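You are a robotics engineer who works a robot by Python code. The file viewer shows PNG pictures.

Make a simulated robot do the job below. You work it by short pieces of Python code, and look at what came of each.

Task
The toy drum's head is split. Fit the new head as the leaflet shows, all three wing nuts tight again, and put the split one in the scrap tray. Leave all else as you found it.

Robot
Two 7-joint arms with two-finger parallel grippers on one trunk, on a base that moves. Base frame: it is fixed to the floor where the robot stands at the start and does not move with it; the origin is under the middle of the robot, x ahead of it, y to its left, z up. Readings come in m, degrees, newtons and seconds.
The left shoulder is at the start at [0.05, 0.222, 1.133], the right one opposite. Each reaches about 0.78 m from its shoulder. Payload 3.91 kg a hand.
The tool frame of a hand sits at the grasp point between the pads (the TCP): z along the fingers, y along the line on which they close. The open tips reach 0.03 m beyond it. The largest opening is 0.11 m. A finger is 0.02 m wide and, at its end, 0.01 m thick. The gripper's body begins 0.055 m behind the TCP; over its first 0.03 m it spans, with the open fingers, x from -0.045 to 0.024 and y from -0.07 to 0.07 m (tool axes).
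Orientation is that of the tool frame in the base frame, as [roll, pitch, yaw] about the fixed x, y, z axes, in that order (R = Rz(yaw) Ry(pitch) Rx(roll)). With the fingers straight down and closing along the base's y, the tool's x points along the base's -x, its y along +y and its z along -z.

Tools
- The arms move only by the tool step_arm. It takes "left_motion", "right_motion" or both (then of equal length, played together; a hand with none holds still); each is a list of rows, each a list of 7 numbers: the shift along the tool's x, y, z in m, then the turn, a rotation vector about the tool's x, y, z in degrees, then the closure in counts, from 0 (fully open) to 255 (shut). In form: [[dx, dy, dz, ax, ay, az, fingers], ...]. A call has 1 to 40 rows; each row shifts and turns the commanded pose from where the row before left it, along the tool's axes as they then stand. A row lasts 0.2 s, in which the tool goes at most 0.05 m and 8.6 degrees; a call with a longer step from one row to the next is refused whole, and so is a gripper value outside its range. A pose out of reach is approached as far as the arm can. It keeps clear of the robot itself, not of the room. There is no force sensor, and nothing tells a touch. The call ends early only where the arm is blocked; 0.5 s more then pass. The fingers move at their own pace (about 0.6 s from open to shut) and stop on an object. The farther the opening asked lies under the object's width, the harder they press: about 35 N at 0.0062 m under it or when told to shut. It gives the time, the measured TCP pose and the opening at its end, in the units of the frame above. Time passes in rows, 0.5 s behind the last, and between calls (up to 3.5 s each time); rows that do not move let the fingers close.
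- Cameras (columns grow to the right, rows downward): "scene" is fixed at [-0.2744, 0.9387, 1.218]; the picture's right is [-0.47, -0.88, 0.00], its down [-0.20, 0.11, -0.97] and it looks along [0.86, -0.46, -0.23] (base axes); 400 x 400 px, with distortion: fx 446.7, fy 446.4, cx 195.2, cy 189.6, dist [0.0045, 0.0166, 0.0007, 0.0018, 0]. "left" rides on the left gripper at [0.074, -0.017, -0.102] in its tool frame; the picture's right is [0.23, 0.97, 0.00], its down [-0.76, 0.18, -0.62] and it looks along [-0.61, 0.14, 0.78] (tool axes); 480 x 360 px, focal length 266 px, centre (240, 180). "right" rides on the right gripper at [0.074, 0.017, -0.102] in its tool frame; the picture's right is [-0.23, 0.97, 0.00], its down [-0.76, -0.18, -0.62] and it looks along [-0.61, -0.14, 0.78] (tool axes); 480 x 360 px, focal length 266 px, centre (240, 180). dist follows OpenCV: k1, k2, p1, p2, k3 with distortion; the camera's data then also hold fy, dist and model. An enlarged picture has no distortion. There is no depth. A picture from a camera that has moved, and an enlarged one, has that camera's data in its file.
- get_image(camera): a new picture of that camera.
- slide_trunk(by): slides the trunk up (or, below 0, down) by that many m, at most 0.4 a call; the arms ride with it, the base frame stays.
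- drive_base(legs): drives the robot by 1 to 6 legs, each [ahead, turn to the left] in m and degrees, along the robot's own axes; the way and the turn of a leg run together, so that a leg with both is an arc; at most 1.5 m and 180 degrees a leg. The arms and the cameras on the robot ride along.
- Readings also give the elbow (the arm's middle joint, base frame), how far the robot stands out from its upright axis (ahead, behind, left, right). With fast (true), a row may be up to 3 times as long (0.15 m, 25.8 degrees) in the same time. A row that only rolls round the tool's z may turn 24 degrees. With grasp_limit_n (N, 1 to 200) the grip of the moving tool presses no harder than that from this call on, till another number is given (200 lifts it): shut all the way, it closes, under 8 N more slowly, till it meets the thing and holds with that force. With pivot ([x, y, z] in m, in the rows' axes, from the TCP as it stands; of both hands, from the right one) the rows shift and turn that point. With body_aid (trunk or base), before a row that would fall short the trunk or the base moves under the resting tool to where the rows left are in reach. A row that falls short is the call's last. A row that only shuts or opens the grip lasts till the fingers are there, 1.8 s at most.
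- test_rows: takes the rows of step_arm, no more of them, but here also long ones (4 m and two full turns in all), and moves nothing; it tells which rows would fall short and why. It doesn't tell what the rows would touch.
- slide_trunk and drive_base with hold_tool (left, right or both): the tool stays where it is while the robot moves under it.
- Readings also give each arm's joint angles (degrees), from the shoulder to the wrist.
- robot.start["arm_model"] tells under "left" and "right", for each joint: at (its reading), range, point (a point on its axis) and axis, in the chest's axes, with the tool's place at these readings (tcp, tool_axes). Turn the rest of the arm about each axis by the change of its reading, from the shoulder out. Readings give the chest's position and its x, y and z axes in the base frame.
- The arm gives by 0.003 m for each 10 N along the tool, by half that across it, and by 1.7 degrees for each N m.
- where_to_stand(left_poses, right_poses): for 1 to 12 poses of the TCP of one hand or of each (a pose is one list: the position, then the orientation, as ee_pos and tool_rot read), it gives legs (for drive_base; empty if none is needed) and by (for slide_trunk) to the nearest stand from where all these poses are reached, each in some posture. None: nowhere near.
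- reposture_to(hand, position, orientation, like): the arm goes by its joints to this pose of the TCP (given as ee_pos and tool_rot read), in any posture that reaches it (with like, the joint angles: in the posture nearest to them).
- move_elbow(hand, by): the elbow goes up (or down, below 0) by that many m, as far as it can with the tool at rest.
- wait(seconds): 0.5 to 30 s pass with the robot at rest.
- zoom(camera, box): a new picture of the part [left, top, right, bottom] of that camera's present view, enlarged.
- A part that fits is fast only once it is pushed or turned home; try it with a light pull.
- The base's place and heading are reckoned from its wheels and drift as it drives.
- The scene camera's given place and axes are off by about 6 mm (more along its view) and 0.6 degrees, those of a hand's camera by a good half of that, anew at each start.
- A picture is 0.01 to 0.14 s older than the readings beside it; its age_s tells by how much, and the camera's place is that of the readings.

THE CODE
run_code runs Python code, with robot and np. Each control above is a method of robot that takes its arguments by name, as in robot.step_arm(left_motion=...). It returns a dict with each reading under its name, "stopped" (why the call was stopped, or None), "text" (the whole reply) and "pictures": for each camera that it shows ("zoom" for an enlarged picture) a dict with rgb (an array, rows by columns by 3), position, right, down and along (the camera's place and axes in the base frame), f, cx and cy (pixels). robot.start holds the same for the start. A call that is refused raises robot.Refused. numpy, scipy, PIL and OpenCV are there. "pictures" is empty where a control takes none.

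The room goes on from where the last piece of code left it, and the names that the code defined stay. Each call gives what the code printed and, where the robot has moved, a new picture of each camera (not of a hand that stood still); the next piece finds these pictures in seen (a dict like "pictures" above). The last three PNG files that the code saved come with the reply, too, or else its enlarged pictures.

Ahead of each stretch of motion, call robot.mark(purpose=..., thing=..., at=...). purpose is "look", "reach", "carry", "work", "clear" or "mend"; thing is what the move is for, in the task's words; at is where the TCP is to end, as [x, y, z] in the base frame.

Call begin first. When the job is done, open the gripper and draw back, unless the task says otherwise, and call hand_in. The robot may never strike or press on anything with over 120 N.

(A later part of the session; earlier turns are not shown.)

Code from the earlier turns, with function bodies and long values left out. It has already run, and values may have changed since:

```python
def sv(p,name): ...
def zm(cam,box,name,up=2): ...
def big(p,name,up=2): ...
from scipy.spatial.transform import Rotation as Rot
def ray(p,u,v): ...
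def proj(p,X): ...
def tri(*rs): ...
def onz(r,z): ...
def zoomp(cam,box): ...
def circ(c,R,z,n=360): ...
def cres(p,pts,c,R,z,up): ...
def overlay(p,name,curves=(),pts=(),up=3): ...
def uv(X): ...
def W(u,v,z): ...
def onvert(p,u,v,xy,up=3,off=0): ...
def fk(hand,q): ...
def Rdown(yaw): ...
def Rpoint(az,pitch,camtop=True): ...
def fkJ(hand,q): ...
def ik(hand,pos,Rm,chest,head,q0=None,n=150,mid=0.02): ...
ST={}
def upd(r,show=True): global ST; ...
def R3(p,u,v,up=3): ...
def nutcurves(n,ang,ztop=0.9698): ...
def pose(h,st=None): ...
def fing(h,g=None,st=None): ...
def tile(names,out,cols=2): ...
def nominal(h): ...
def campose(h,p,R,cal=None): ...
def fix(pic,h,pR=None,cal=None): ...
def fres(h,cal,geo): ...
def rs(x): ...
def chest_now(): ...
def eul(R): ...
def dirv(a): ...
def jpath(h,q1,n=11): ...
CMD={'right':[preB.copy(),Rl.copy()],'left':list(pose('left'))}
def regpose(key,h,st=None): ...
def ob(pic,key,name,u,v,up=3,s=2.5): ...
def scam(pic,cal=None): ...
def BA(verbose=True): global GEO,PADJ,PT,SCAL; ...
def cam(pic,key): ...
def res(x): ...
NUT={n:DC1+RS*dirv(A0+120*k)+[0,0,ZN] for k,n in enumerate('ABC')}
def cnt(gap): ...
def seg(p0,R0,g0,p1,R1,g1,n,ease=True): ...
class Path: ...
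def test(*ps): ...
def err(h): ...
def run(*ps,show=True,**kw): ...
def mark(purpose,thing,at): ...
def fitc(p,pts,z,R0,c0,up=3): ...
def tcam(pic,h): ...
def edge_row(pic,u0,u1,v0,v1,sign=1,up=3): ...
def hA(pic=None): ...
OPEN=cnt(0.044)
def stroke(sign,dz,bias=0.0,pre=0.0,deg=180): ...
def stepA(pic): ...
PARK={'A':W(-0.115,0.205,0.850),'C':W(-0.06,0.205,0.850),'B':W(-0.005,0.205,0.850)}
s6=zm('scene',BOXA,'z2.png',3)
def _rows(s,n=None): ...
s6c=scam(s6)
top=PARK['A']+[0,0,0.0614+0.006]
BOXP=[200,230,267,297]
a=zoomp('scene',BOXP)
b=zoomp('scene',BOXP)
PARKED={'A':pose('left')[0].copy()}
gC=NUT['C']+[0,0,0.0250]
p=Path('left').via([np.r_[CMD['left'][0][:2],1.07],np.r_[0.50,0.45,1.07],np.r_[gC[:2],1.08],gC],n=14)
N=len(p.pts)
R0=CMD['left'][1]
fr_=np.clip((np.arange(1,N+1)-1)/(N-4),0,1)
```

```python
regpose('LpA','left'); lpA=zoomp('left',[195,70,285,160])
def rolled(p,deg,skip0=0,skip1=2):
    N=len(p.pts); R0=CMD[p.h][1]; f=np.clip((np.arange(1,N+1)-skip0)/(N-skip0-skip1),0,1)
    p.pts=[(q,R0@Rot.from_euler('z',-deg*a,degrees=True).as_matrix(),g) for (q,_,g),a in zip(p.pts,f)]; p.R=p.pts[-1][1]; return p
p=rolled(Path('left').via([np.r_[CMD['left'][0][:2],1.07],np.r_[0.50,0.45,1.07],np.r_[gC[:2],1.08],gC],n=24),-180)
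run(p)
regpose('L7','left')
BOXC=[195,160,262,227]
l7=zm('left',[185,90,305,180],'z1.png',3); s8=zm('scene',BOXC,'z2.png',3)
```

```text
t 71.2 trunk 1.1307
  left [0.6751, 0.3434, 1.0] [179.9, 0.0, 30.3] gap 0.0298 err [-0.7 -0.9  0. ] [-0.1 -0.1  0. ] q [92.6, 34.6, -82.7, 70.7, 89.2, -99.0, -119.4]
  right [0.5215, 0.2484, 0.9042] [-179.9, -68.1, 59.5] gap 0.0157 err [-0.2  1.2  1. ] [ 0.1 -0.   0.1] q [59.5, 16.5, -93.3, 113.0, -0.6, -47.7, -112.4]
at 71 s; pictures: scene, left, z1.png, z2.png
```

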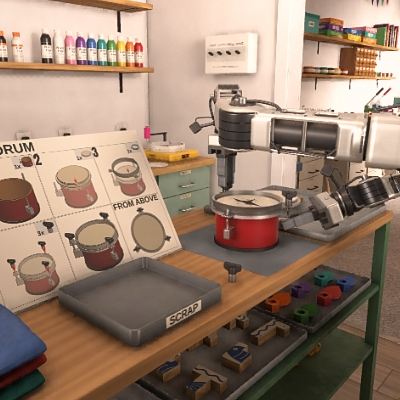

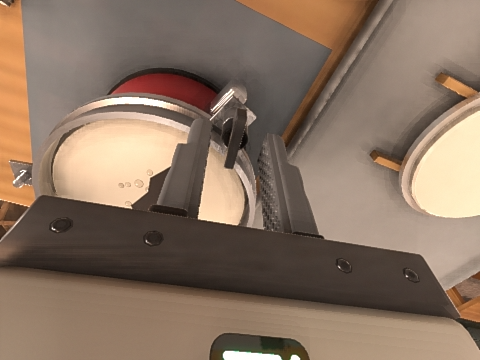

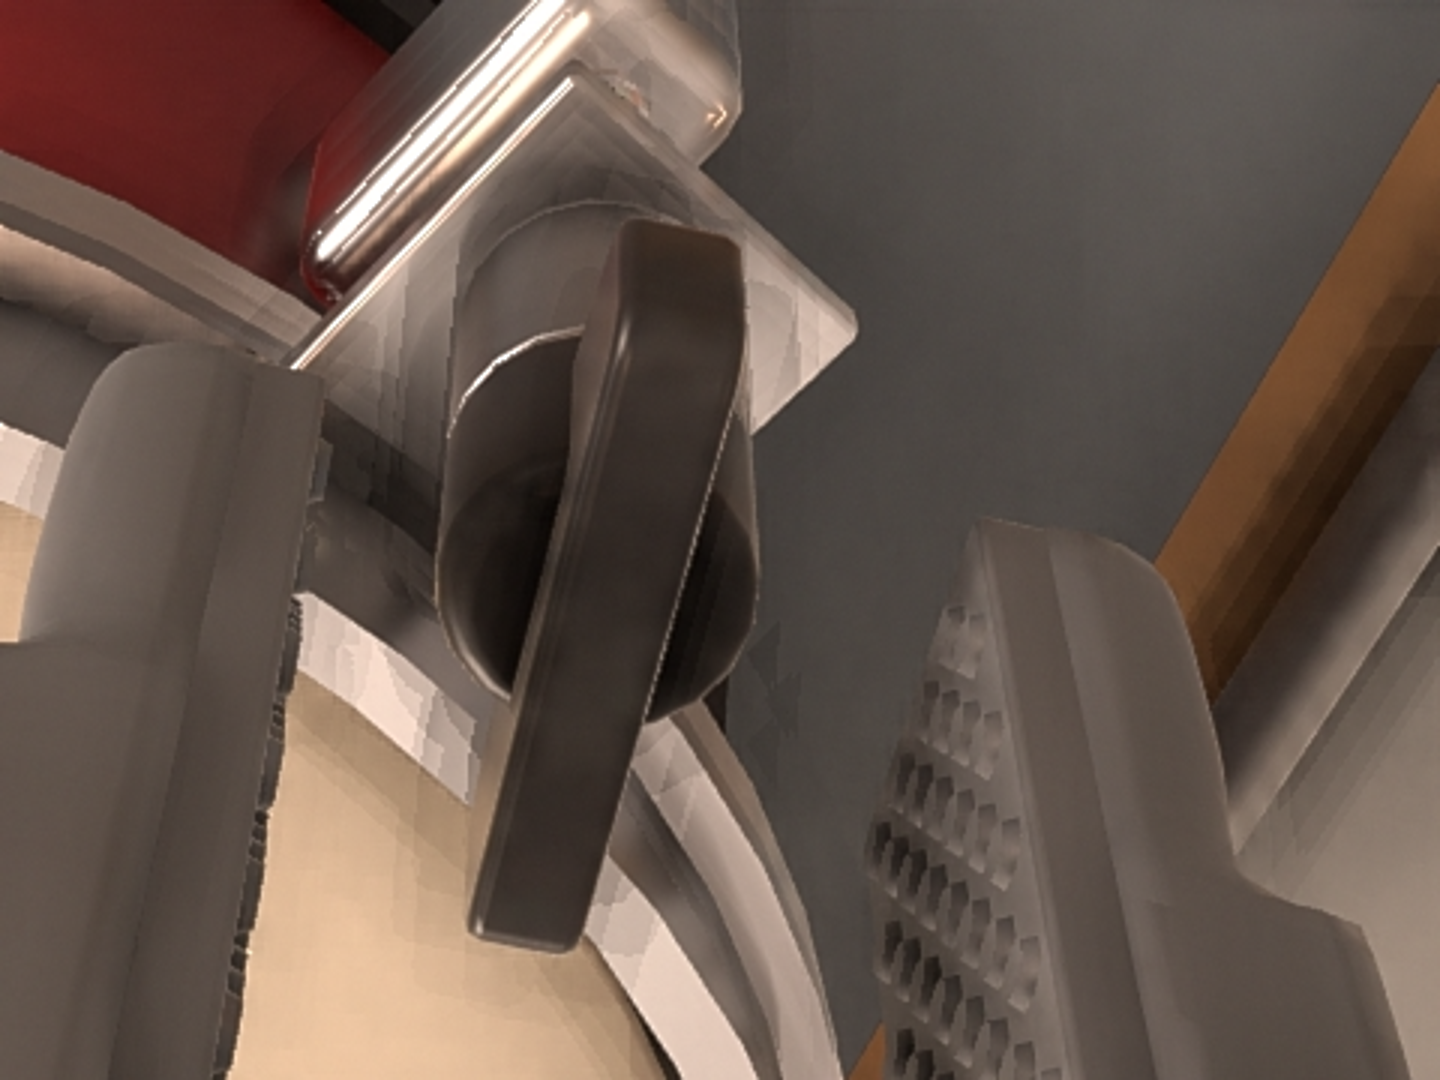

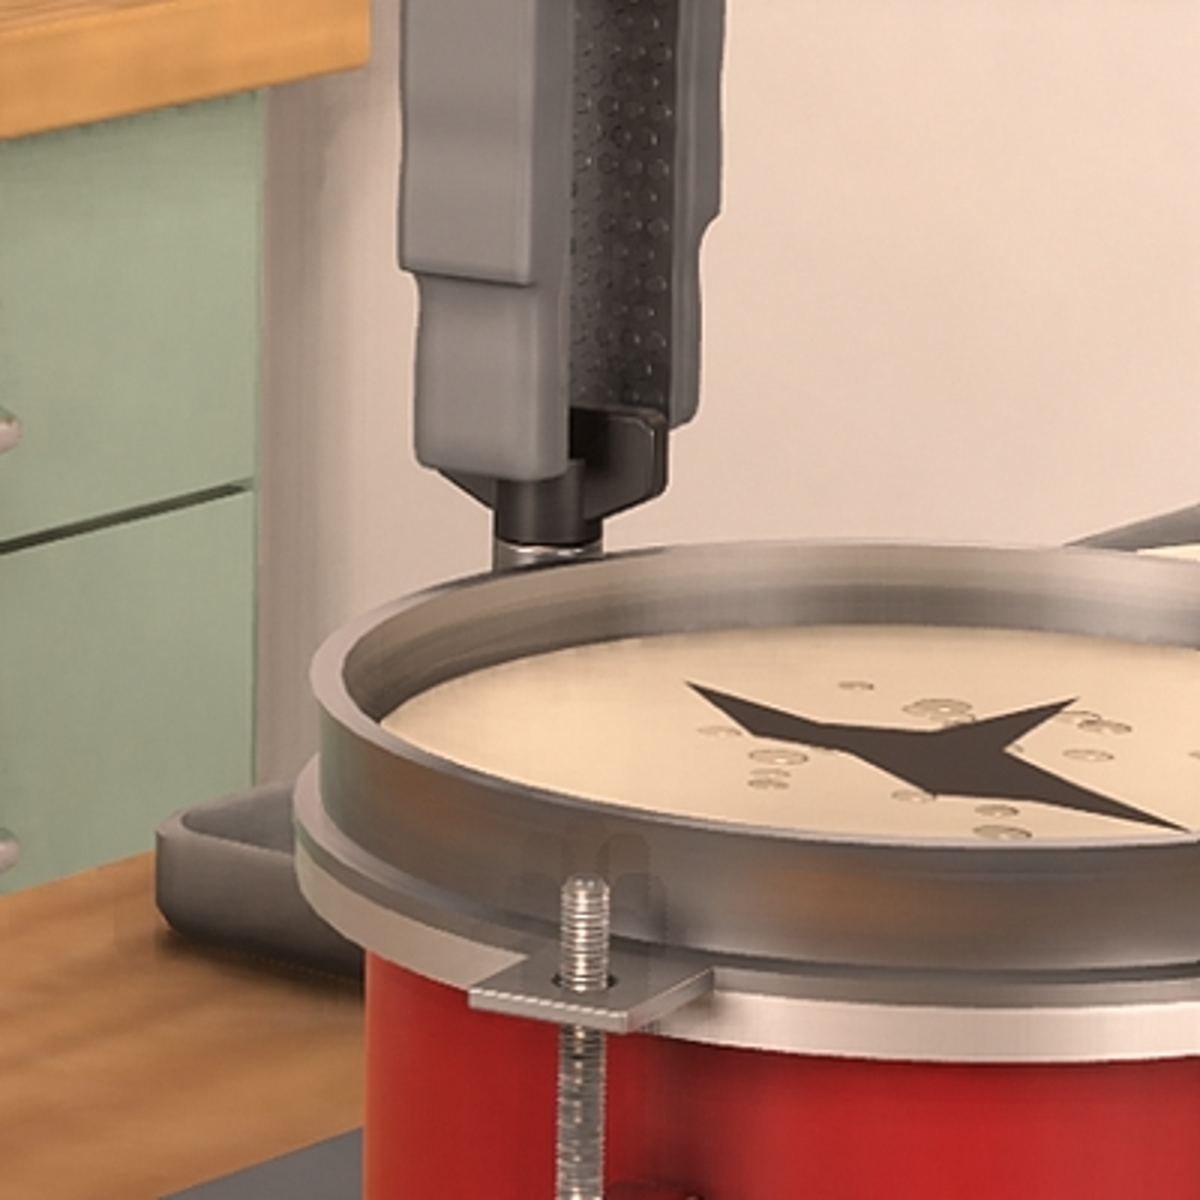

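```python
l7h=zoomp('left',[340,50,480,230])
R_=CMD['left'][1]
gC=CMD['left'][0]+R_@[0.0008,-0.0009,0]
mark('work','wing nut 2 (unscrew)',gC)
def hC(pic=None):
    pic=pic or zoomp('scene',BOXC); return round((546-edge_row(pic,525,565,470,562))*0.1435,2)
print(hC(s8))
run(Path('left').to(gC,g=255,n=1).grip(255,2),show=False);print(ST['left_finger_gap'],ST['left_ee_pos']); CPOS=pose('left')[0]
assert ST['left_finger_gap']<0.008
run(Path('left').twist(12,0,step=12).twist(258,0.00075,step=22.5).grip(255)); print(hC())
def strokes(sign,n,dz=0.0005):
    p=Path('left')
    for i in range(n): p.grip(OPEN).twist(-sign*180).grip(255).twist(sign*180,sign*dz).grip(255)
    run(p,show=False); print('gap',ST['left_finger_gap'],'err',*err('left'),'q7',ST['left_joint angles'][6],'t',ST['t'])
strokes(1,2);print(hC())
s9=zm('scene',BOXC,'z2.png',3)
```

```text
-0.12
0.0049 [0.6748, 0.3438, 1.0015]
t 74.9 trunk 1.1333
  left [0.6746, 0.3447, 1.0016] [-180.0, 0.1, -59.6] gap 0.0049 err [-1.4 -0.8  0.8] [0.1 0.1 0.1] q [90.8, 34.4, -79.6, 70.5, 87.0, -100.5, 150.5]
  right [0.5217, 0.2483, 0.9042] [-179.7, -68.1, 59.4] gap 0.0157 err [0.  1.1 1. ] [0.1 0.  0.2] q [58.5, 16.6, -93.0, 112.6, -1.2, -47.2, -112.9]
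0.56
gap 0.0049 err [ 0.9 -2.1  0.7] [-0.  -0.1  0.2] q7 150.7 t 84.6
1.71
at 85 s; pictures: scene, left, z2.png
```

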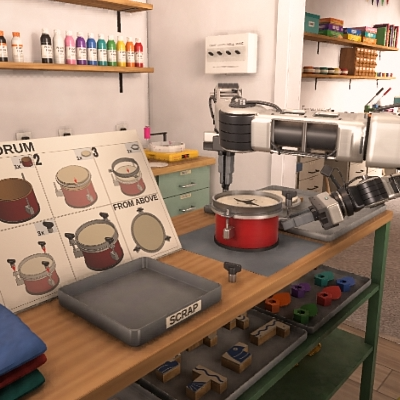

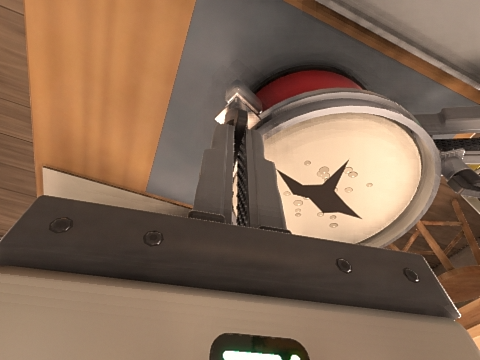

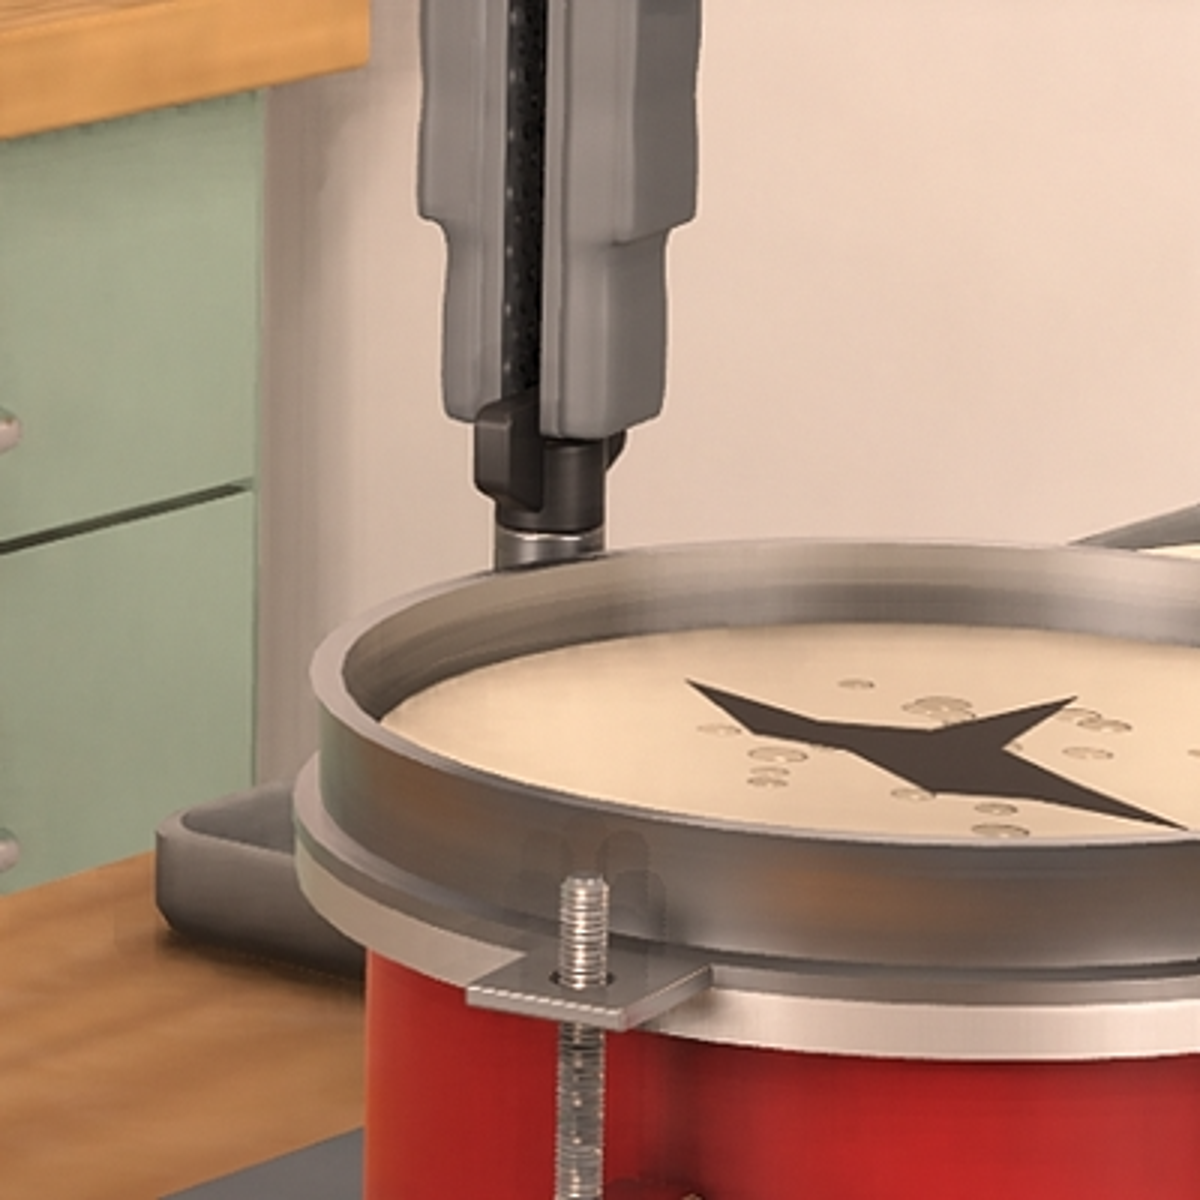

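```python
strokes(1,2);print(hC())
strokes(1,2);print(hC())
stroke(1,0.0005,0.0012,-0.0003);print(hC())
s9=zm('scene',BOXC,'z2.png',3)
```

```text
gap 0.0049 err [ 0.8 -1.7  0.5] [-0.2 -0.2  0. ] q7 150.5 t 94.0
2.68
gap 0.0049 err [ 1.2 -3.3  1. ] [-0.  -0.4  0.2] q7 150.8 t 103.9
3.77
gap 0.0049 err [ 2.4 -1.3  0.3] [-0.2 -0.   0.1] q7 150.5 t 109.0
3.92
at 109 s; pictures: scene, z2.png
```

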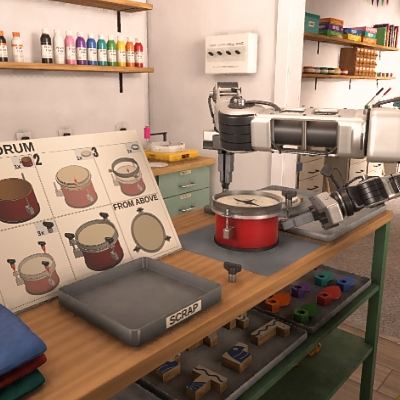

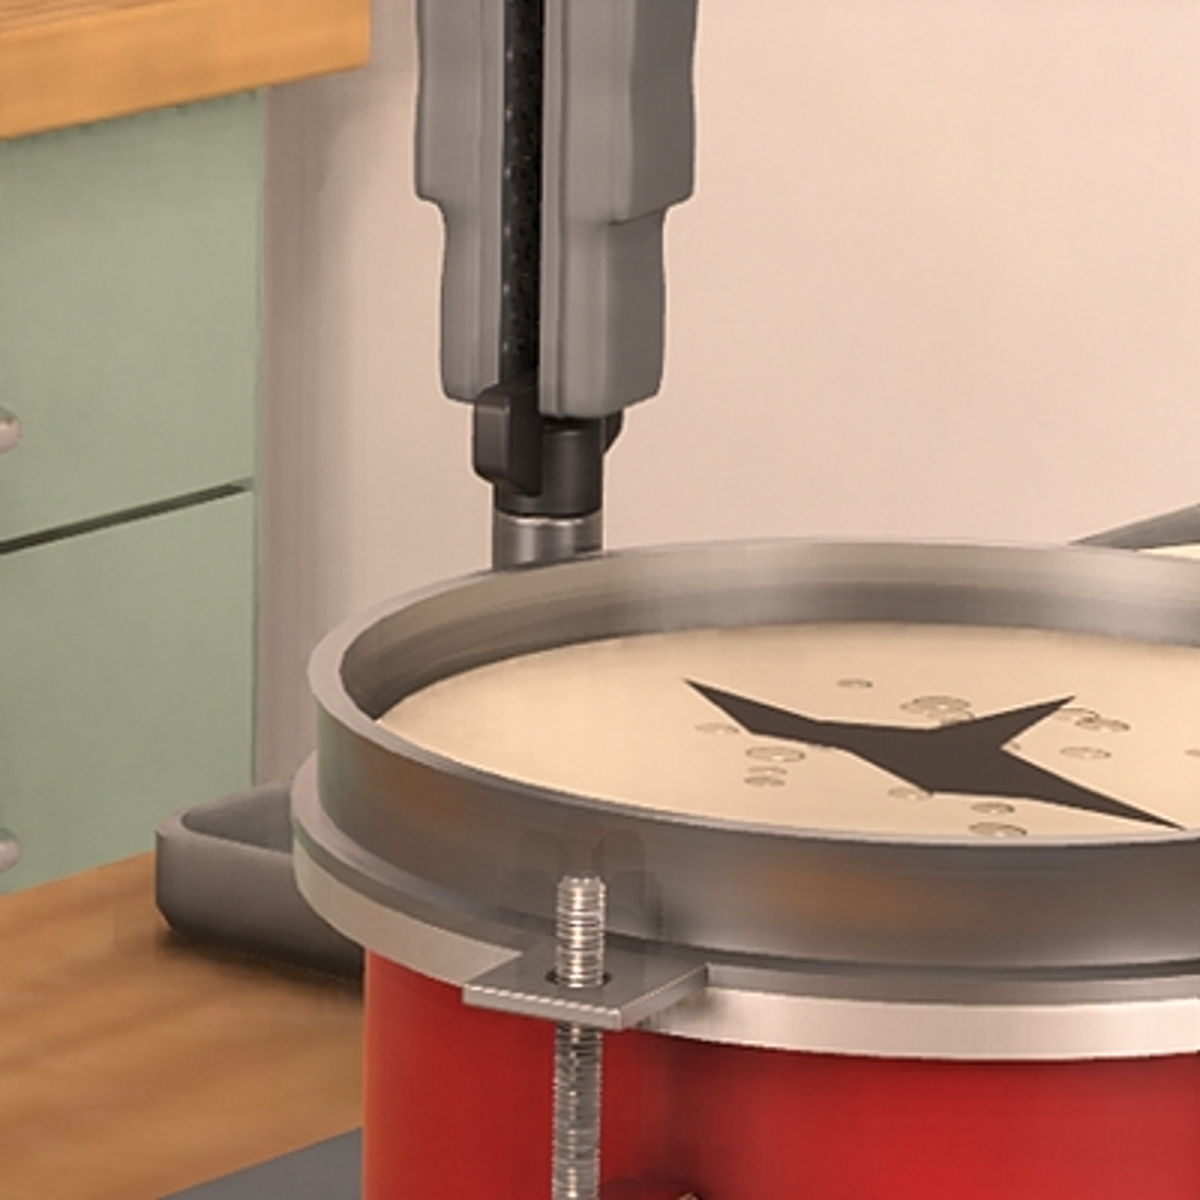

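```python
l8=zm('left',[185,75,305,165],'z1.png',3)
r5=zm('right',[150,20,350,170],'z2.png',2)
print(ST['left_ee_pos'],CMD['left'][0],ST['chest position'],ST['robot x, y, heading'])
```

```text
[0.6784, 0.3442, 1.0055] [0.676  0.3455 1.0052] [0.1544, 0.0671, 1.143] [0.1512, 0.0664, 6.1]
at 109 s; pictures: z1.png, z2.png
```

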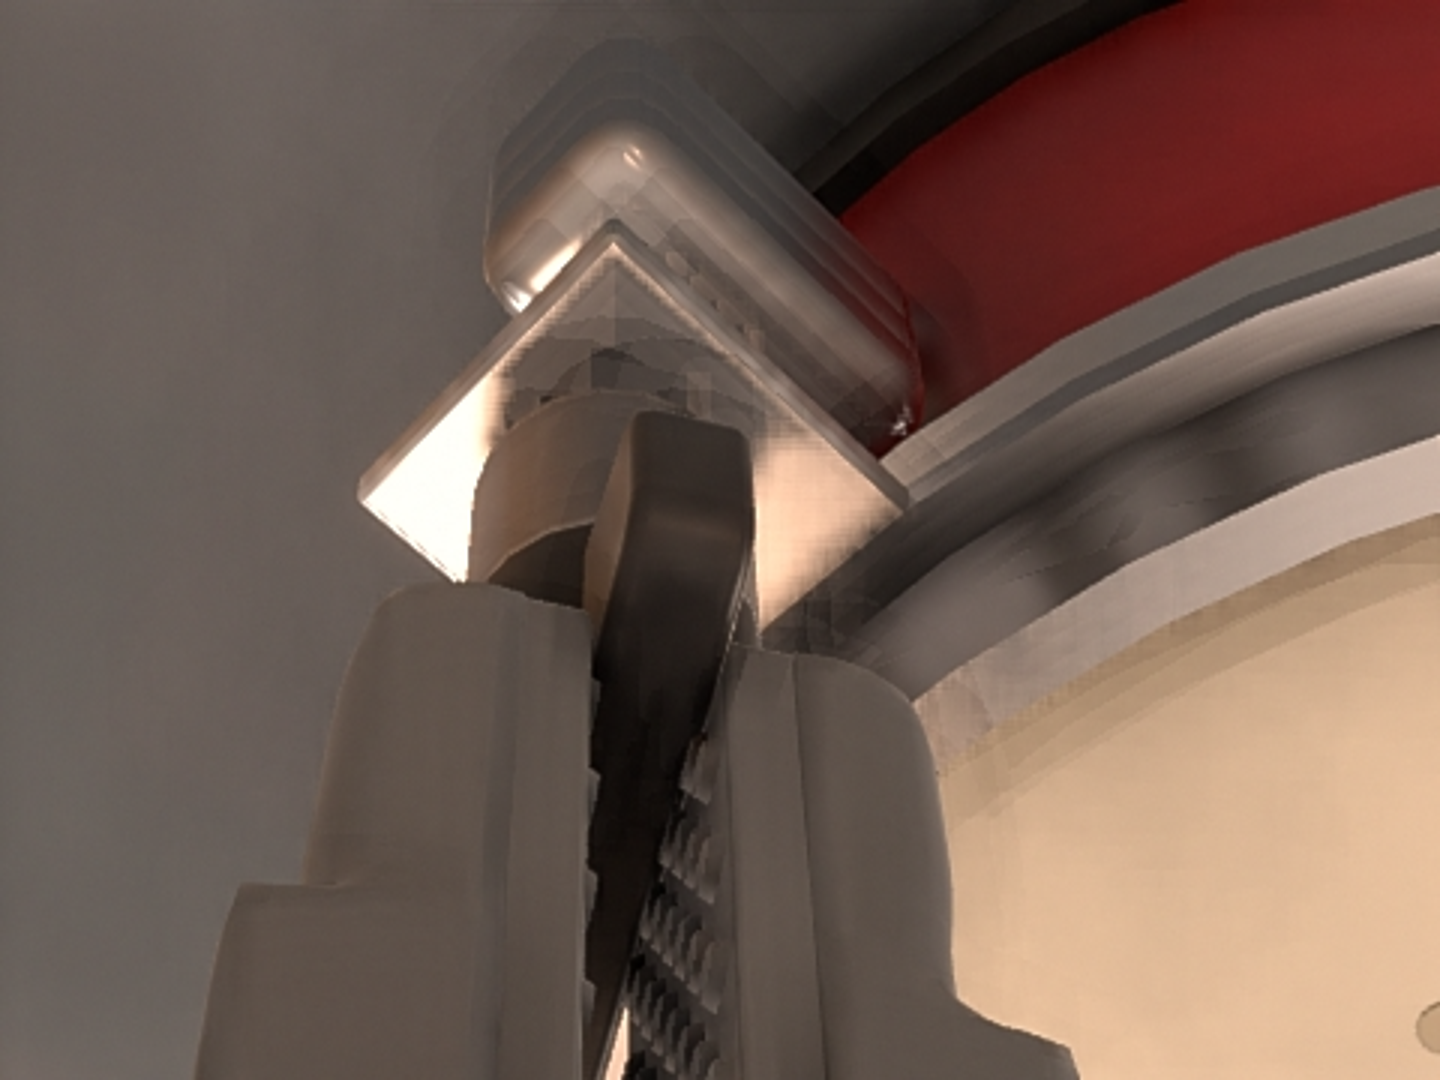

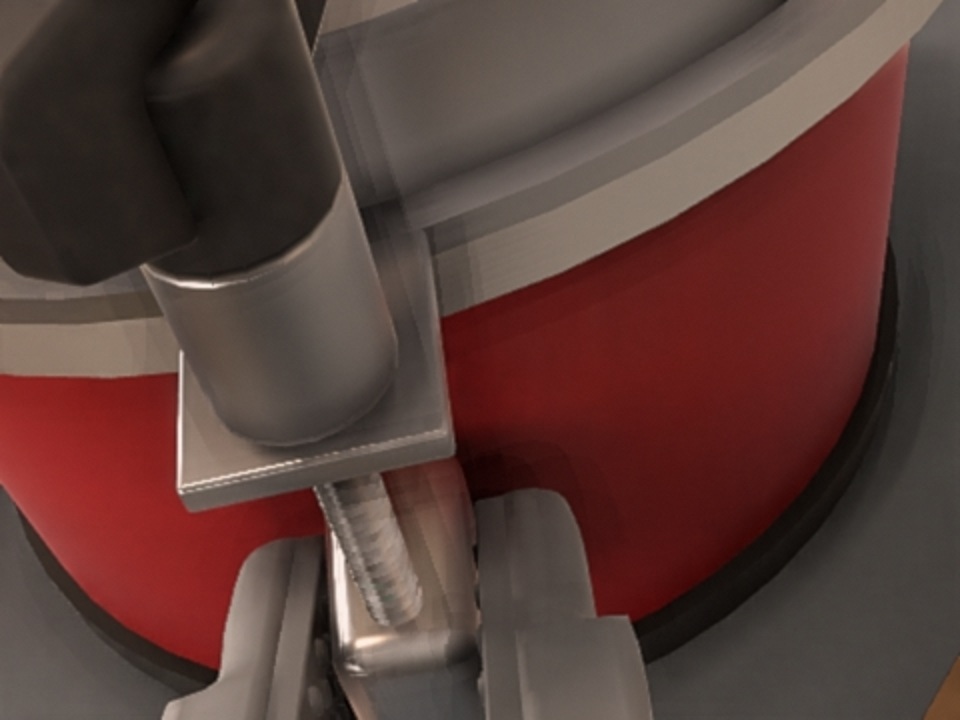

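```python
stroke(1,0.0005,0.0016,-0.0014);print(hC())
s9=zm('scene',BOXC,'z2.png',3)
```

```text
gap 0.0049 err [ 2.6 -1.5 -0.6] [-0.2 -0.  -0. ] q7 150.5 t 114.2
3.97
at 114 s; pictures: scene, z2.png
```

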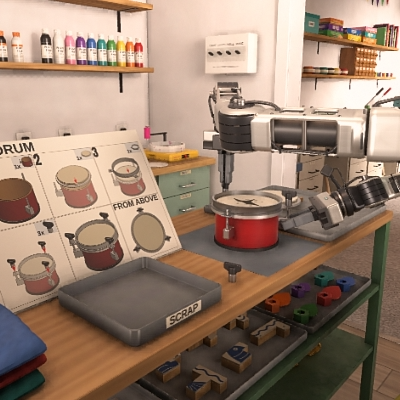

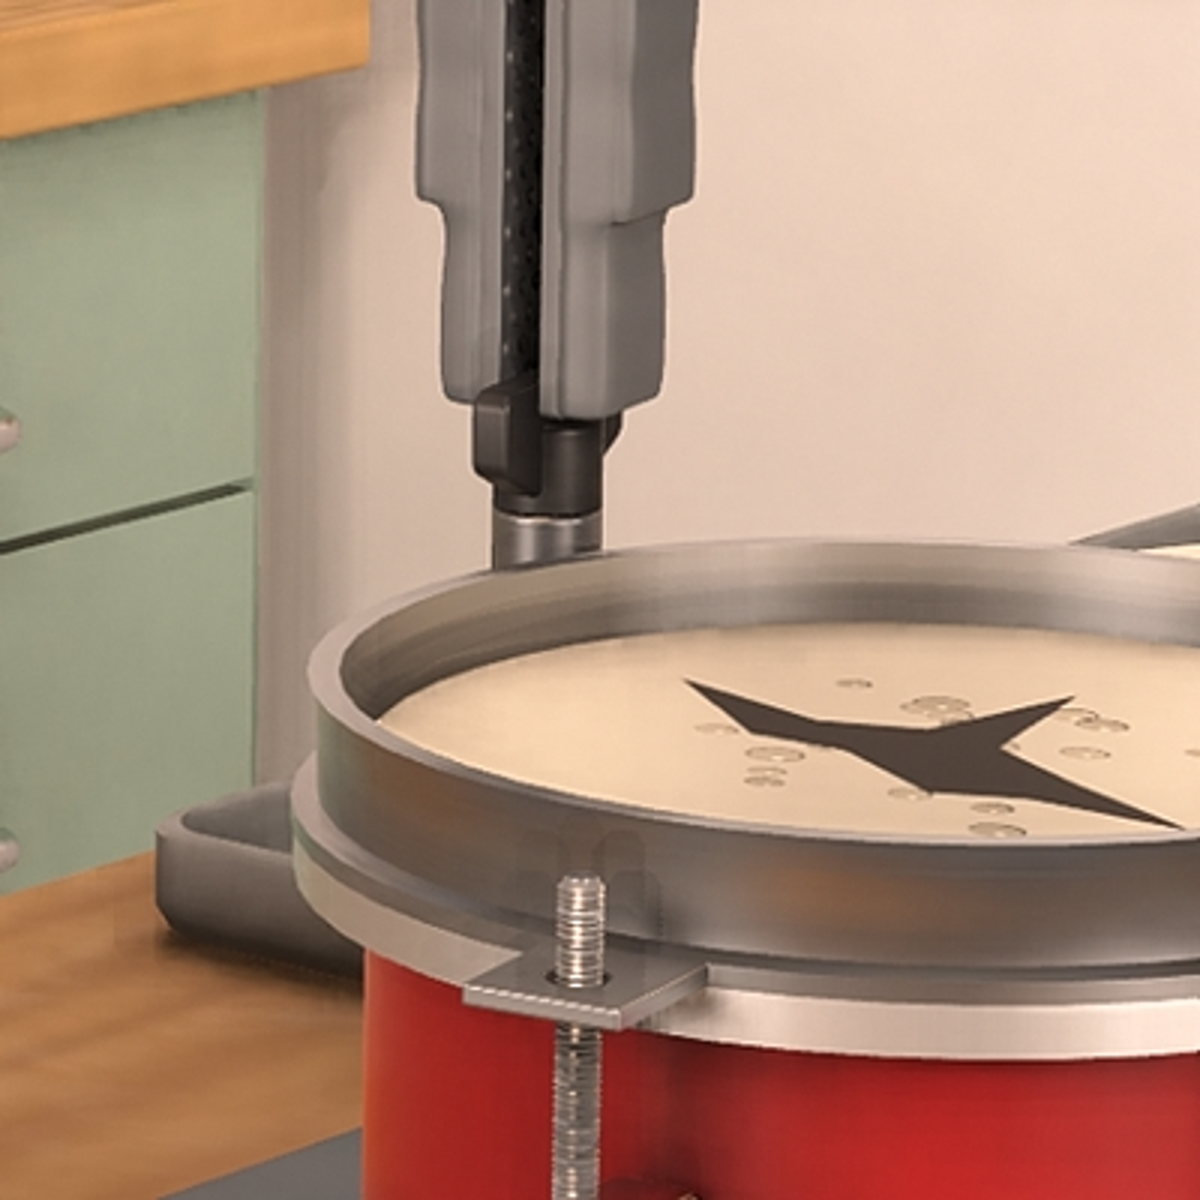

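```python
run(Path('left').by([0,0,0.003],n=1));print(hC())
s9=zm('scene',BOXC,'z2.png',2)
```

```text
t 114.7 trunk 1.1435
  left [0.6771, 0.3439, 1.0083] [179.9, -0.1, -59.6] gap 0.0049 err [ 1.1 -1.6 -0.6] [-0.1  0.   0.1] q [88.9, 34.0, -77.0, 70.3, 85.1, -101.3, 150.4]
  right [0.5221, 0.2482, 0.9041] [-179.7, -68.1, 59.3] gap 0.0157 err [0.4 1.  0.9] [0.1 0.  0.1] q [57.6, 16.5, -93.6, 111.5, -2.9, -46.3, -112.0]
5.93
at 115 s; pictures: scene, z2.png
```

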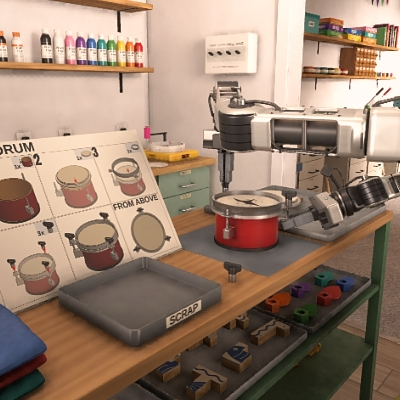

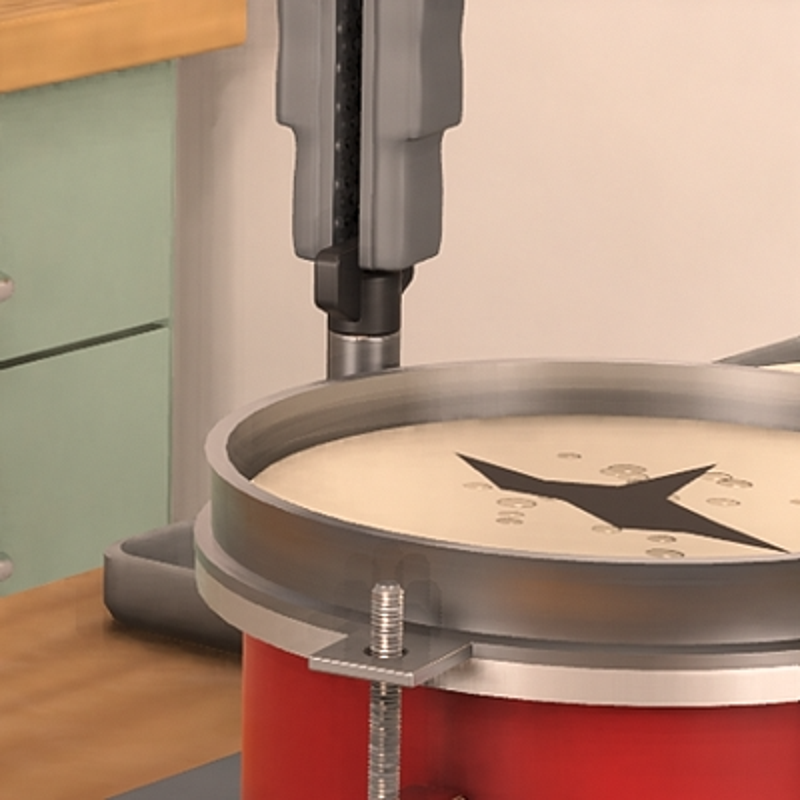

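```python
mark('carry','wing nut 2',PARK['C']+[0,0,0.061])
run(Path('left').by([0,0,0.02],n=2),show=False)
regpose('L9','left'); l9=zoomp('left',[185,60,305,150]); s10=zoomp('scene',BOXC); big(l9,'z1.png',3); big(s10,'z3.png',3)
top=np.r_[PARK['C'][:2],0.9112+0.005]
p=rolled(Path('left').via([np.r_[0.60,0.40,1.07],np.r_[top[:2],1.07],np.r_[top[:2],1.0],top],n=14),-90,0,3)
print(np.array([q for q,_,_ in p.pts]).round(3))
test(p);run(p)
BOXP=[180,215,247,282]
a=zoomp('scene',BOXP);big(a,'z2.png',2)
```

```text
[[0.664 0.354 1.035]
 [0.648 0.366 1.041]
 [0.628 0.381 1.047]
 [0.606 0.398 1.051]
 [0.581 0.416 1.053]
 [0.556 0.436 1.053]
 [0.529 0.456 1.049]
 [0.504 0.476 1.041]
 [0.481 0.494 1.026]
 [0.465 0.507 1.004]
 [0.456 0.514 0.978]
 [0.453 0.516 0.953]
 [0.452 0.517 0.932]
 [0.452 0.517 0.916]]
14 rows: every row is in reach
t 118.8 trunk 1.1414
  left [0.4525, 0.5177, 0.916] [-179.8, 0.1, -149.8] gap 0.0049 err [ 0.8  0.9 -0.2] [-0.1 -0.2 -0.1] q [72.7, 89.4, -79.3, 114.1, 87.2, -83.9, 49.4]
  right [0.5221, 0.2482, 0.9041] [-179.7, -68.1, 59.3] gap 0.0157 err [0.4 1.  0.9] [0.1 0.  0.1] q [58.2, 16.6, -93.6, 111.9, -2.4, -46.6, -112.0]
at 119 s; pictures: scene, left, z1.png, z3.png, z2.png
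```

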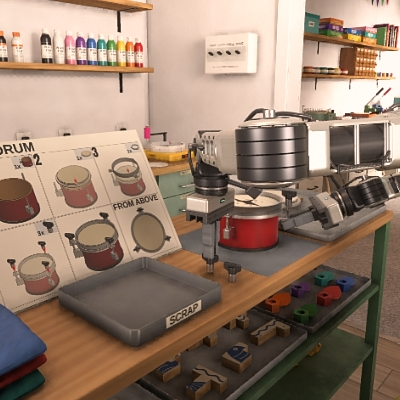

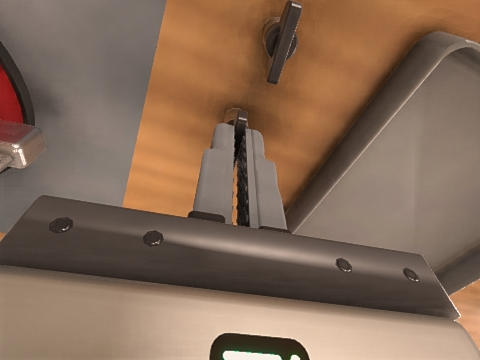

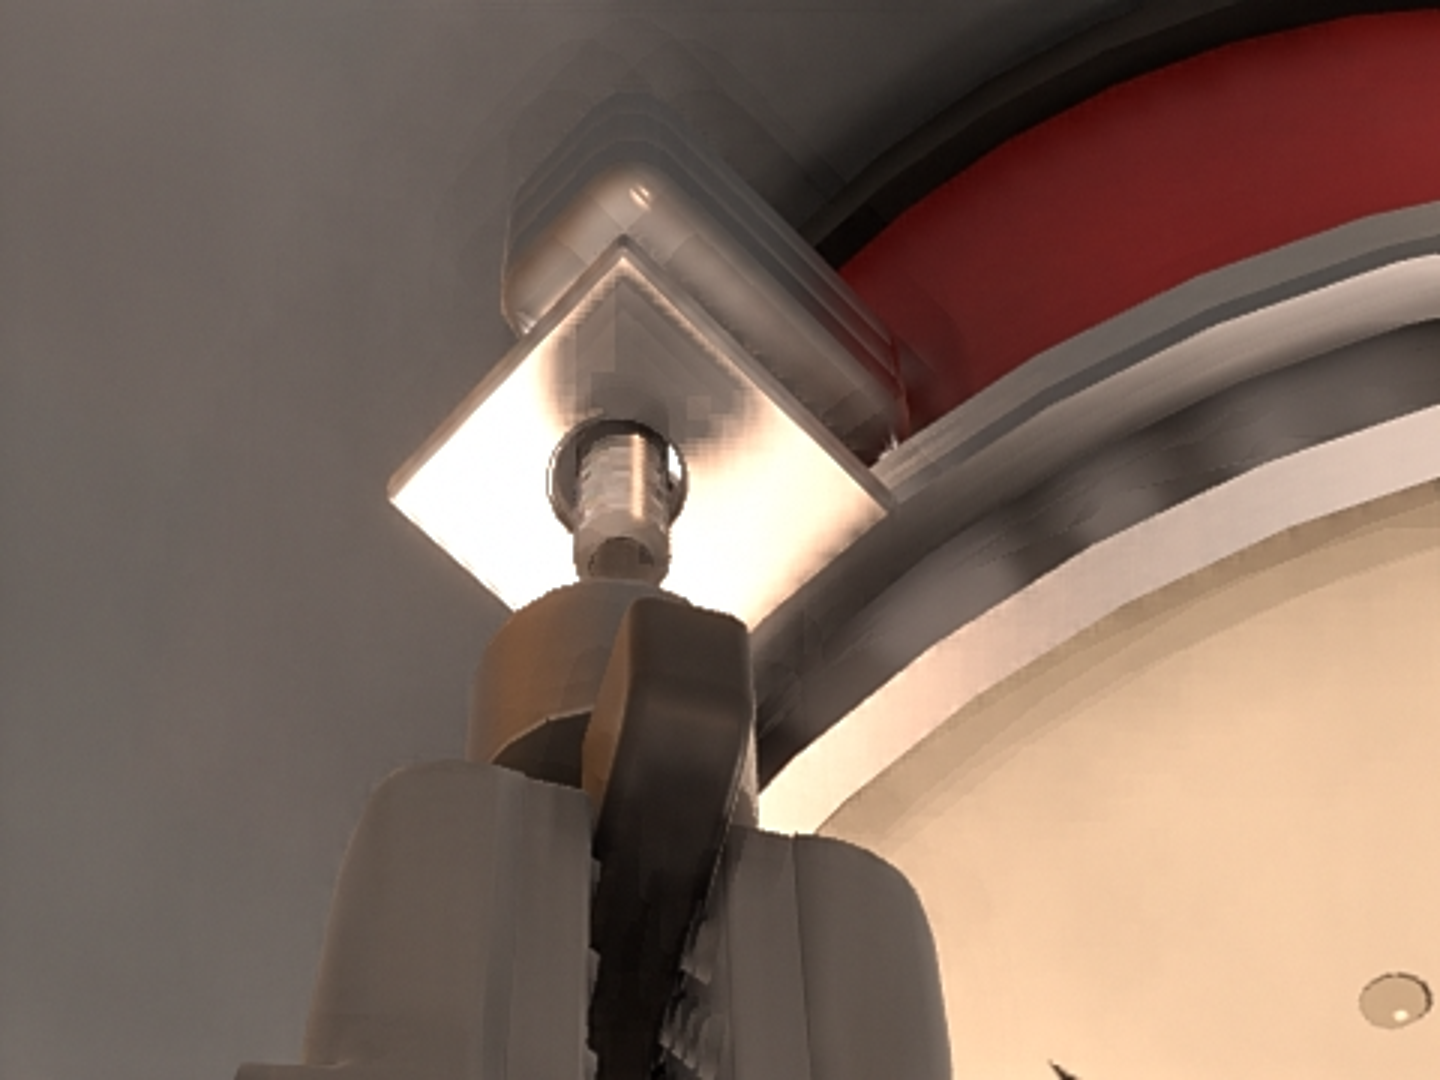

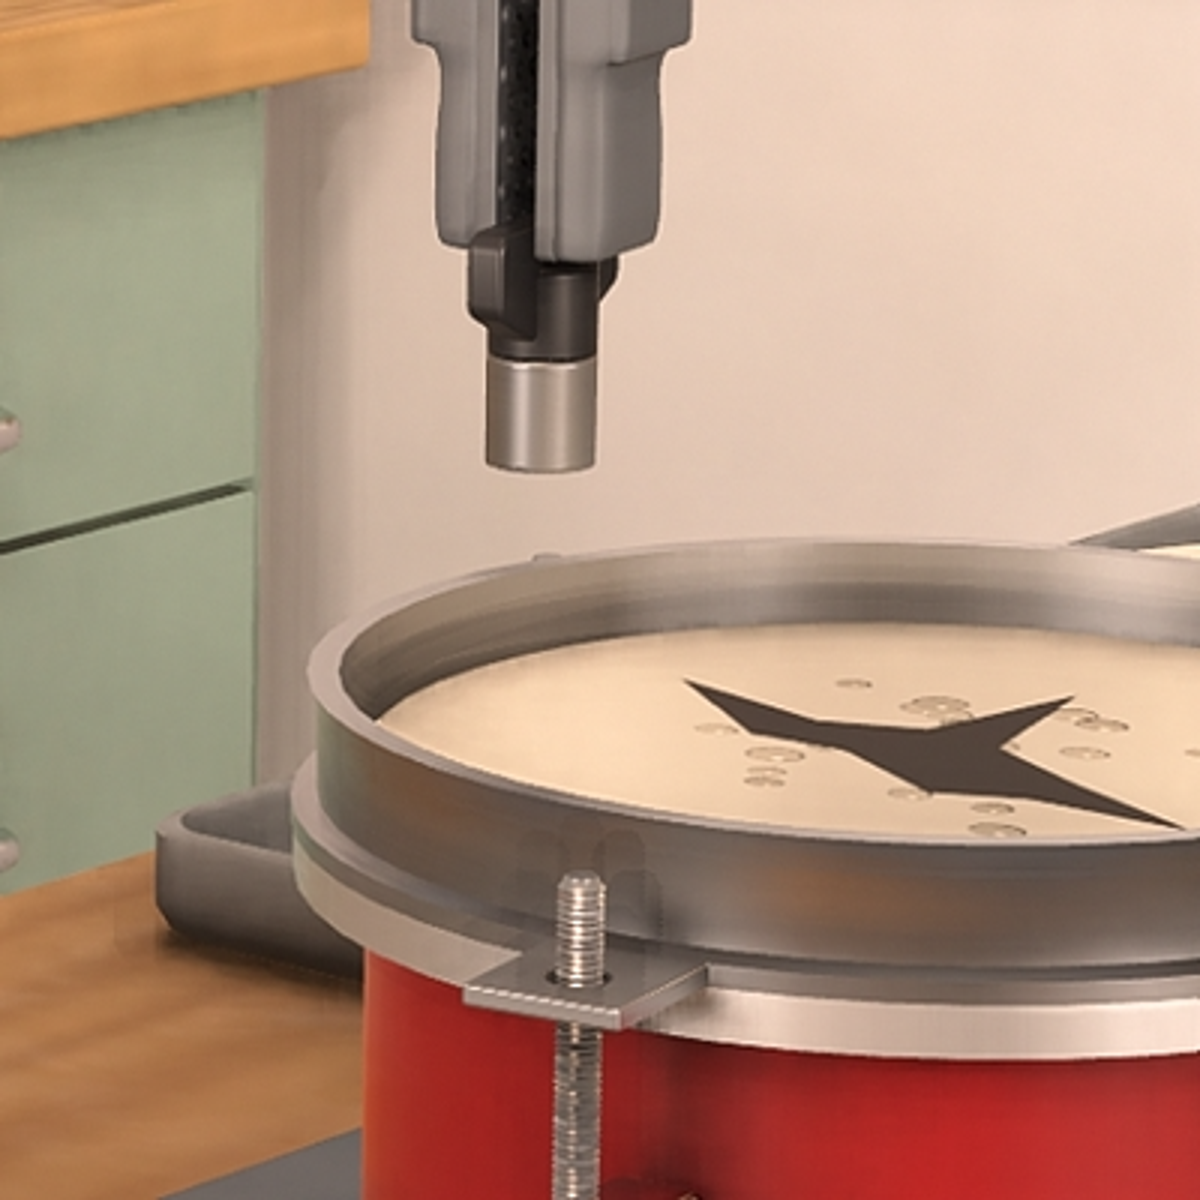

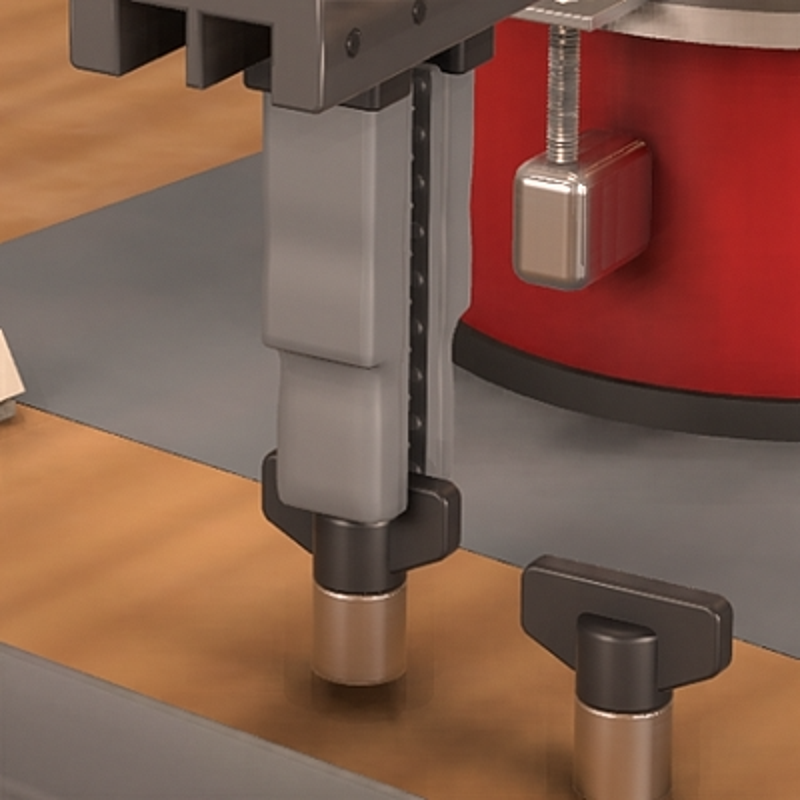

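```python
run(Path('left').by([0,0,-0.0058],n=2))
b=zoomp('scene',BOXP)
big(a,'a.jpg',2);big(b,'b.jpg',2);tile(['a.jpg','b.jpg'],'z1.png')
```

```text
t 119.4 trunk 1.1414
  left [0.4515, 0.5162, 0.9112] [-179.9, 0.1, -149.7] gap 0.0049 err [-0.2 -0.6  0.8] [-0.  -0.1 -0. ] q [72.2, 89.2, -79.6, 113.8, 86.8, -83.2, 49.4]
  right [0.5221, 0.2482, 0.9041] [-179.7, -68.1, 59.3] gap 0.0157 err [0.4 1.  0.9] [0.1 0.  0.1] q [58.2, 16.6, -93.6, 111.9, -2.4, -46.6, -112.0]
at 119 s; pictures: scene, left, z1.png
```

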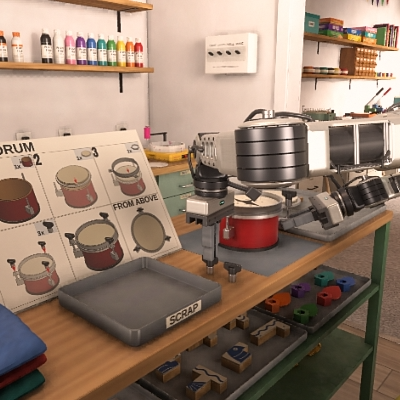

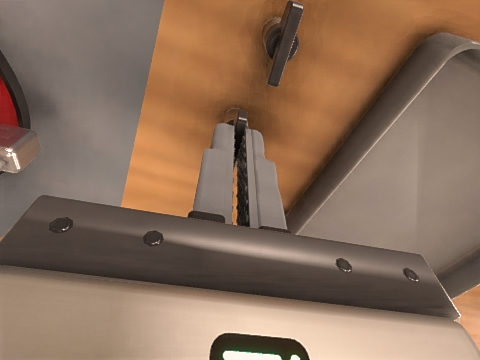

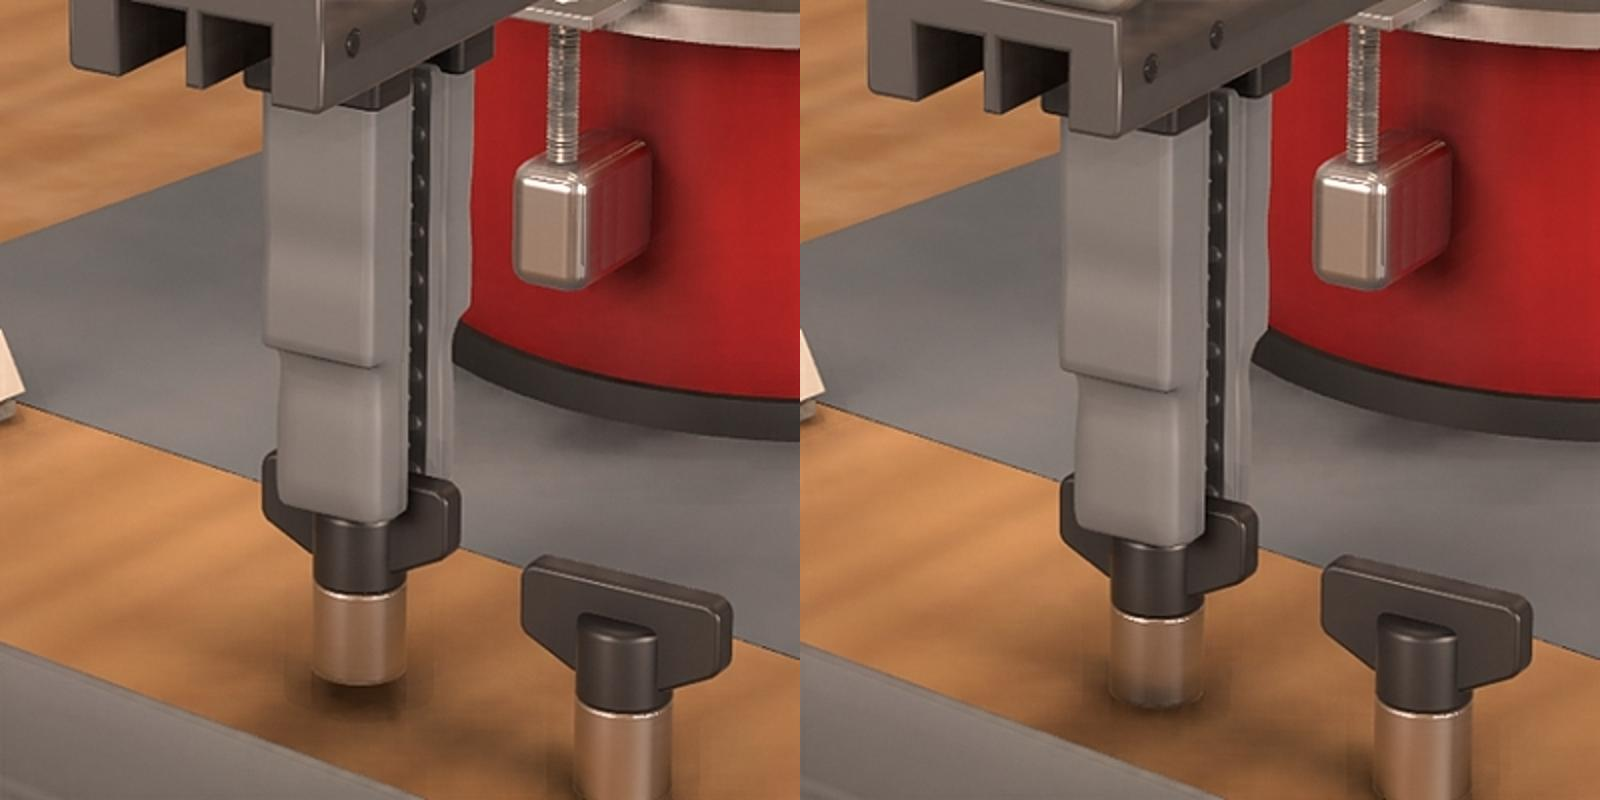

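```python
PARKED['C']=pose('left')[0].copy()
NUT['B']=np.array([0.5290,0.2602,0.975])
gB=NUT['B']+[0,0,0.0247]
mark('clear','wing nut 2',CMD['left'][0]+[0,0,0.03])
run(Path('left').grip(cnt(0.03)).by([0,0,0.03],n=2,ease=False),show=False)
regpose('LpC','left'); lpC=zoomp('left',[195,70,285,160])
mark('reach','wing nut 3',gB)
p=rolled(Path('left').via([np.r_[CMD['left'][0][:2],1.07],np.r_[0.49,0.40,1.07],np.r_[gB[:2],1.08],gB],n=24),-180)
test(p);run(p)
regpose('L10','left')
BOXB=[255,165,322,232]
l10=zm('left',[185,90,305,180],'z1.png',3); s11=zm('scene',BOXB,'z2.png',3); r6=zm('right',[110,0,290,135],'z3.png',2)
```

```text
24 rows: every row is in reach
t 126.0 trunk 1.1411
  left [0.5287, 0.2587, 0.9998] [-179.6, -0.1, 30.5] gap 0.0299 err [-0.3 -1.5  0.1] [0.4 0.1 0.2] q [90.2, 43.8, -80.6, 113.9, 93.9, -98.9, -85.0]
  right [0.5219, 0.2483, 0.9041] [-179.7, -68.0, 59.4] gap 0.0157 err [0.2 1.1 0.9] [0.1 0.1 0.2] q [58.3, 16.5, -93.9, 111.8, -2.5, -46.8, -111.6]
at 126 s; pictures: scene, left, z1.png, z2.png, z3.png
```

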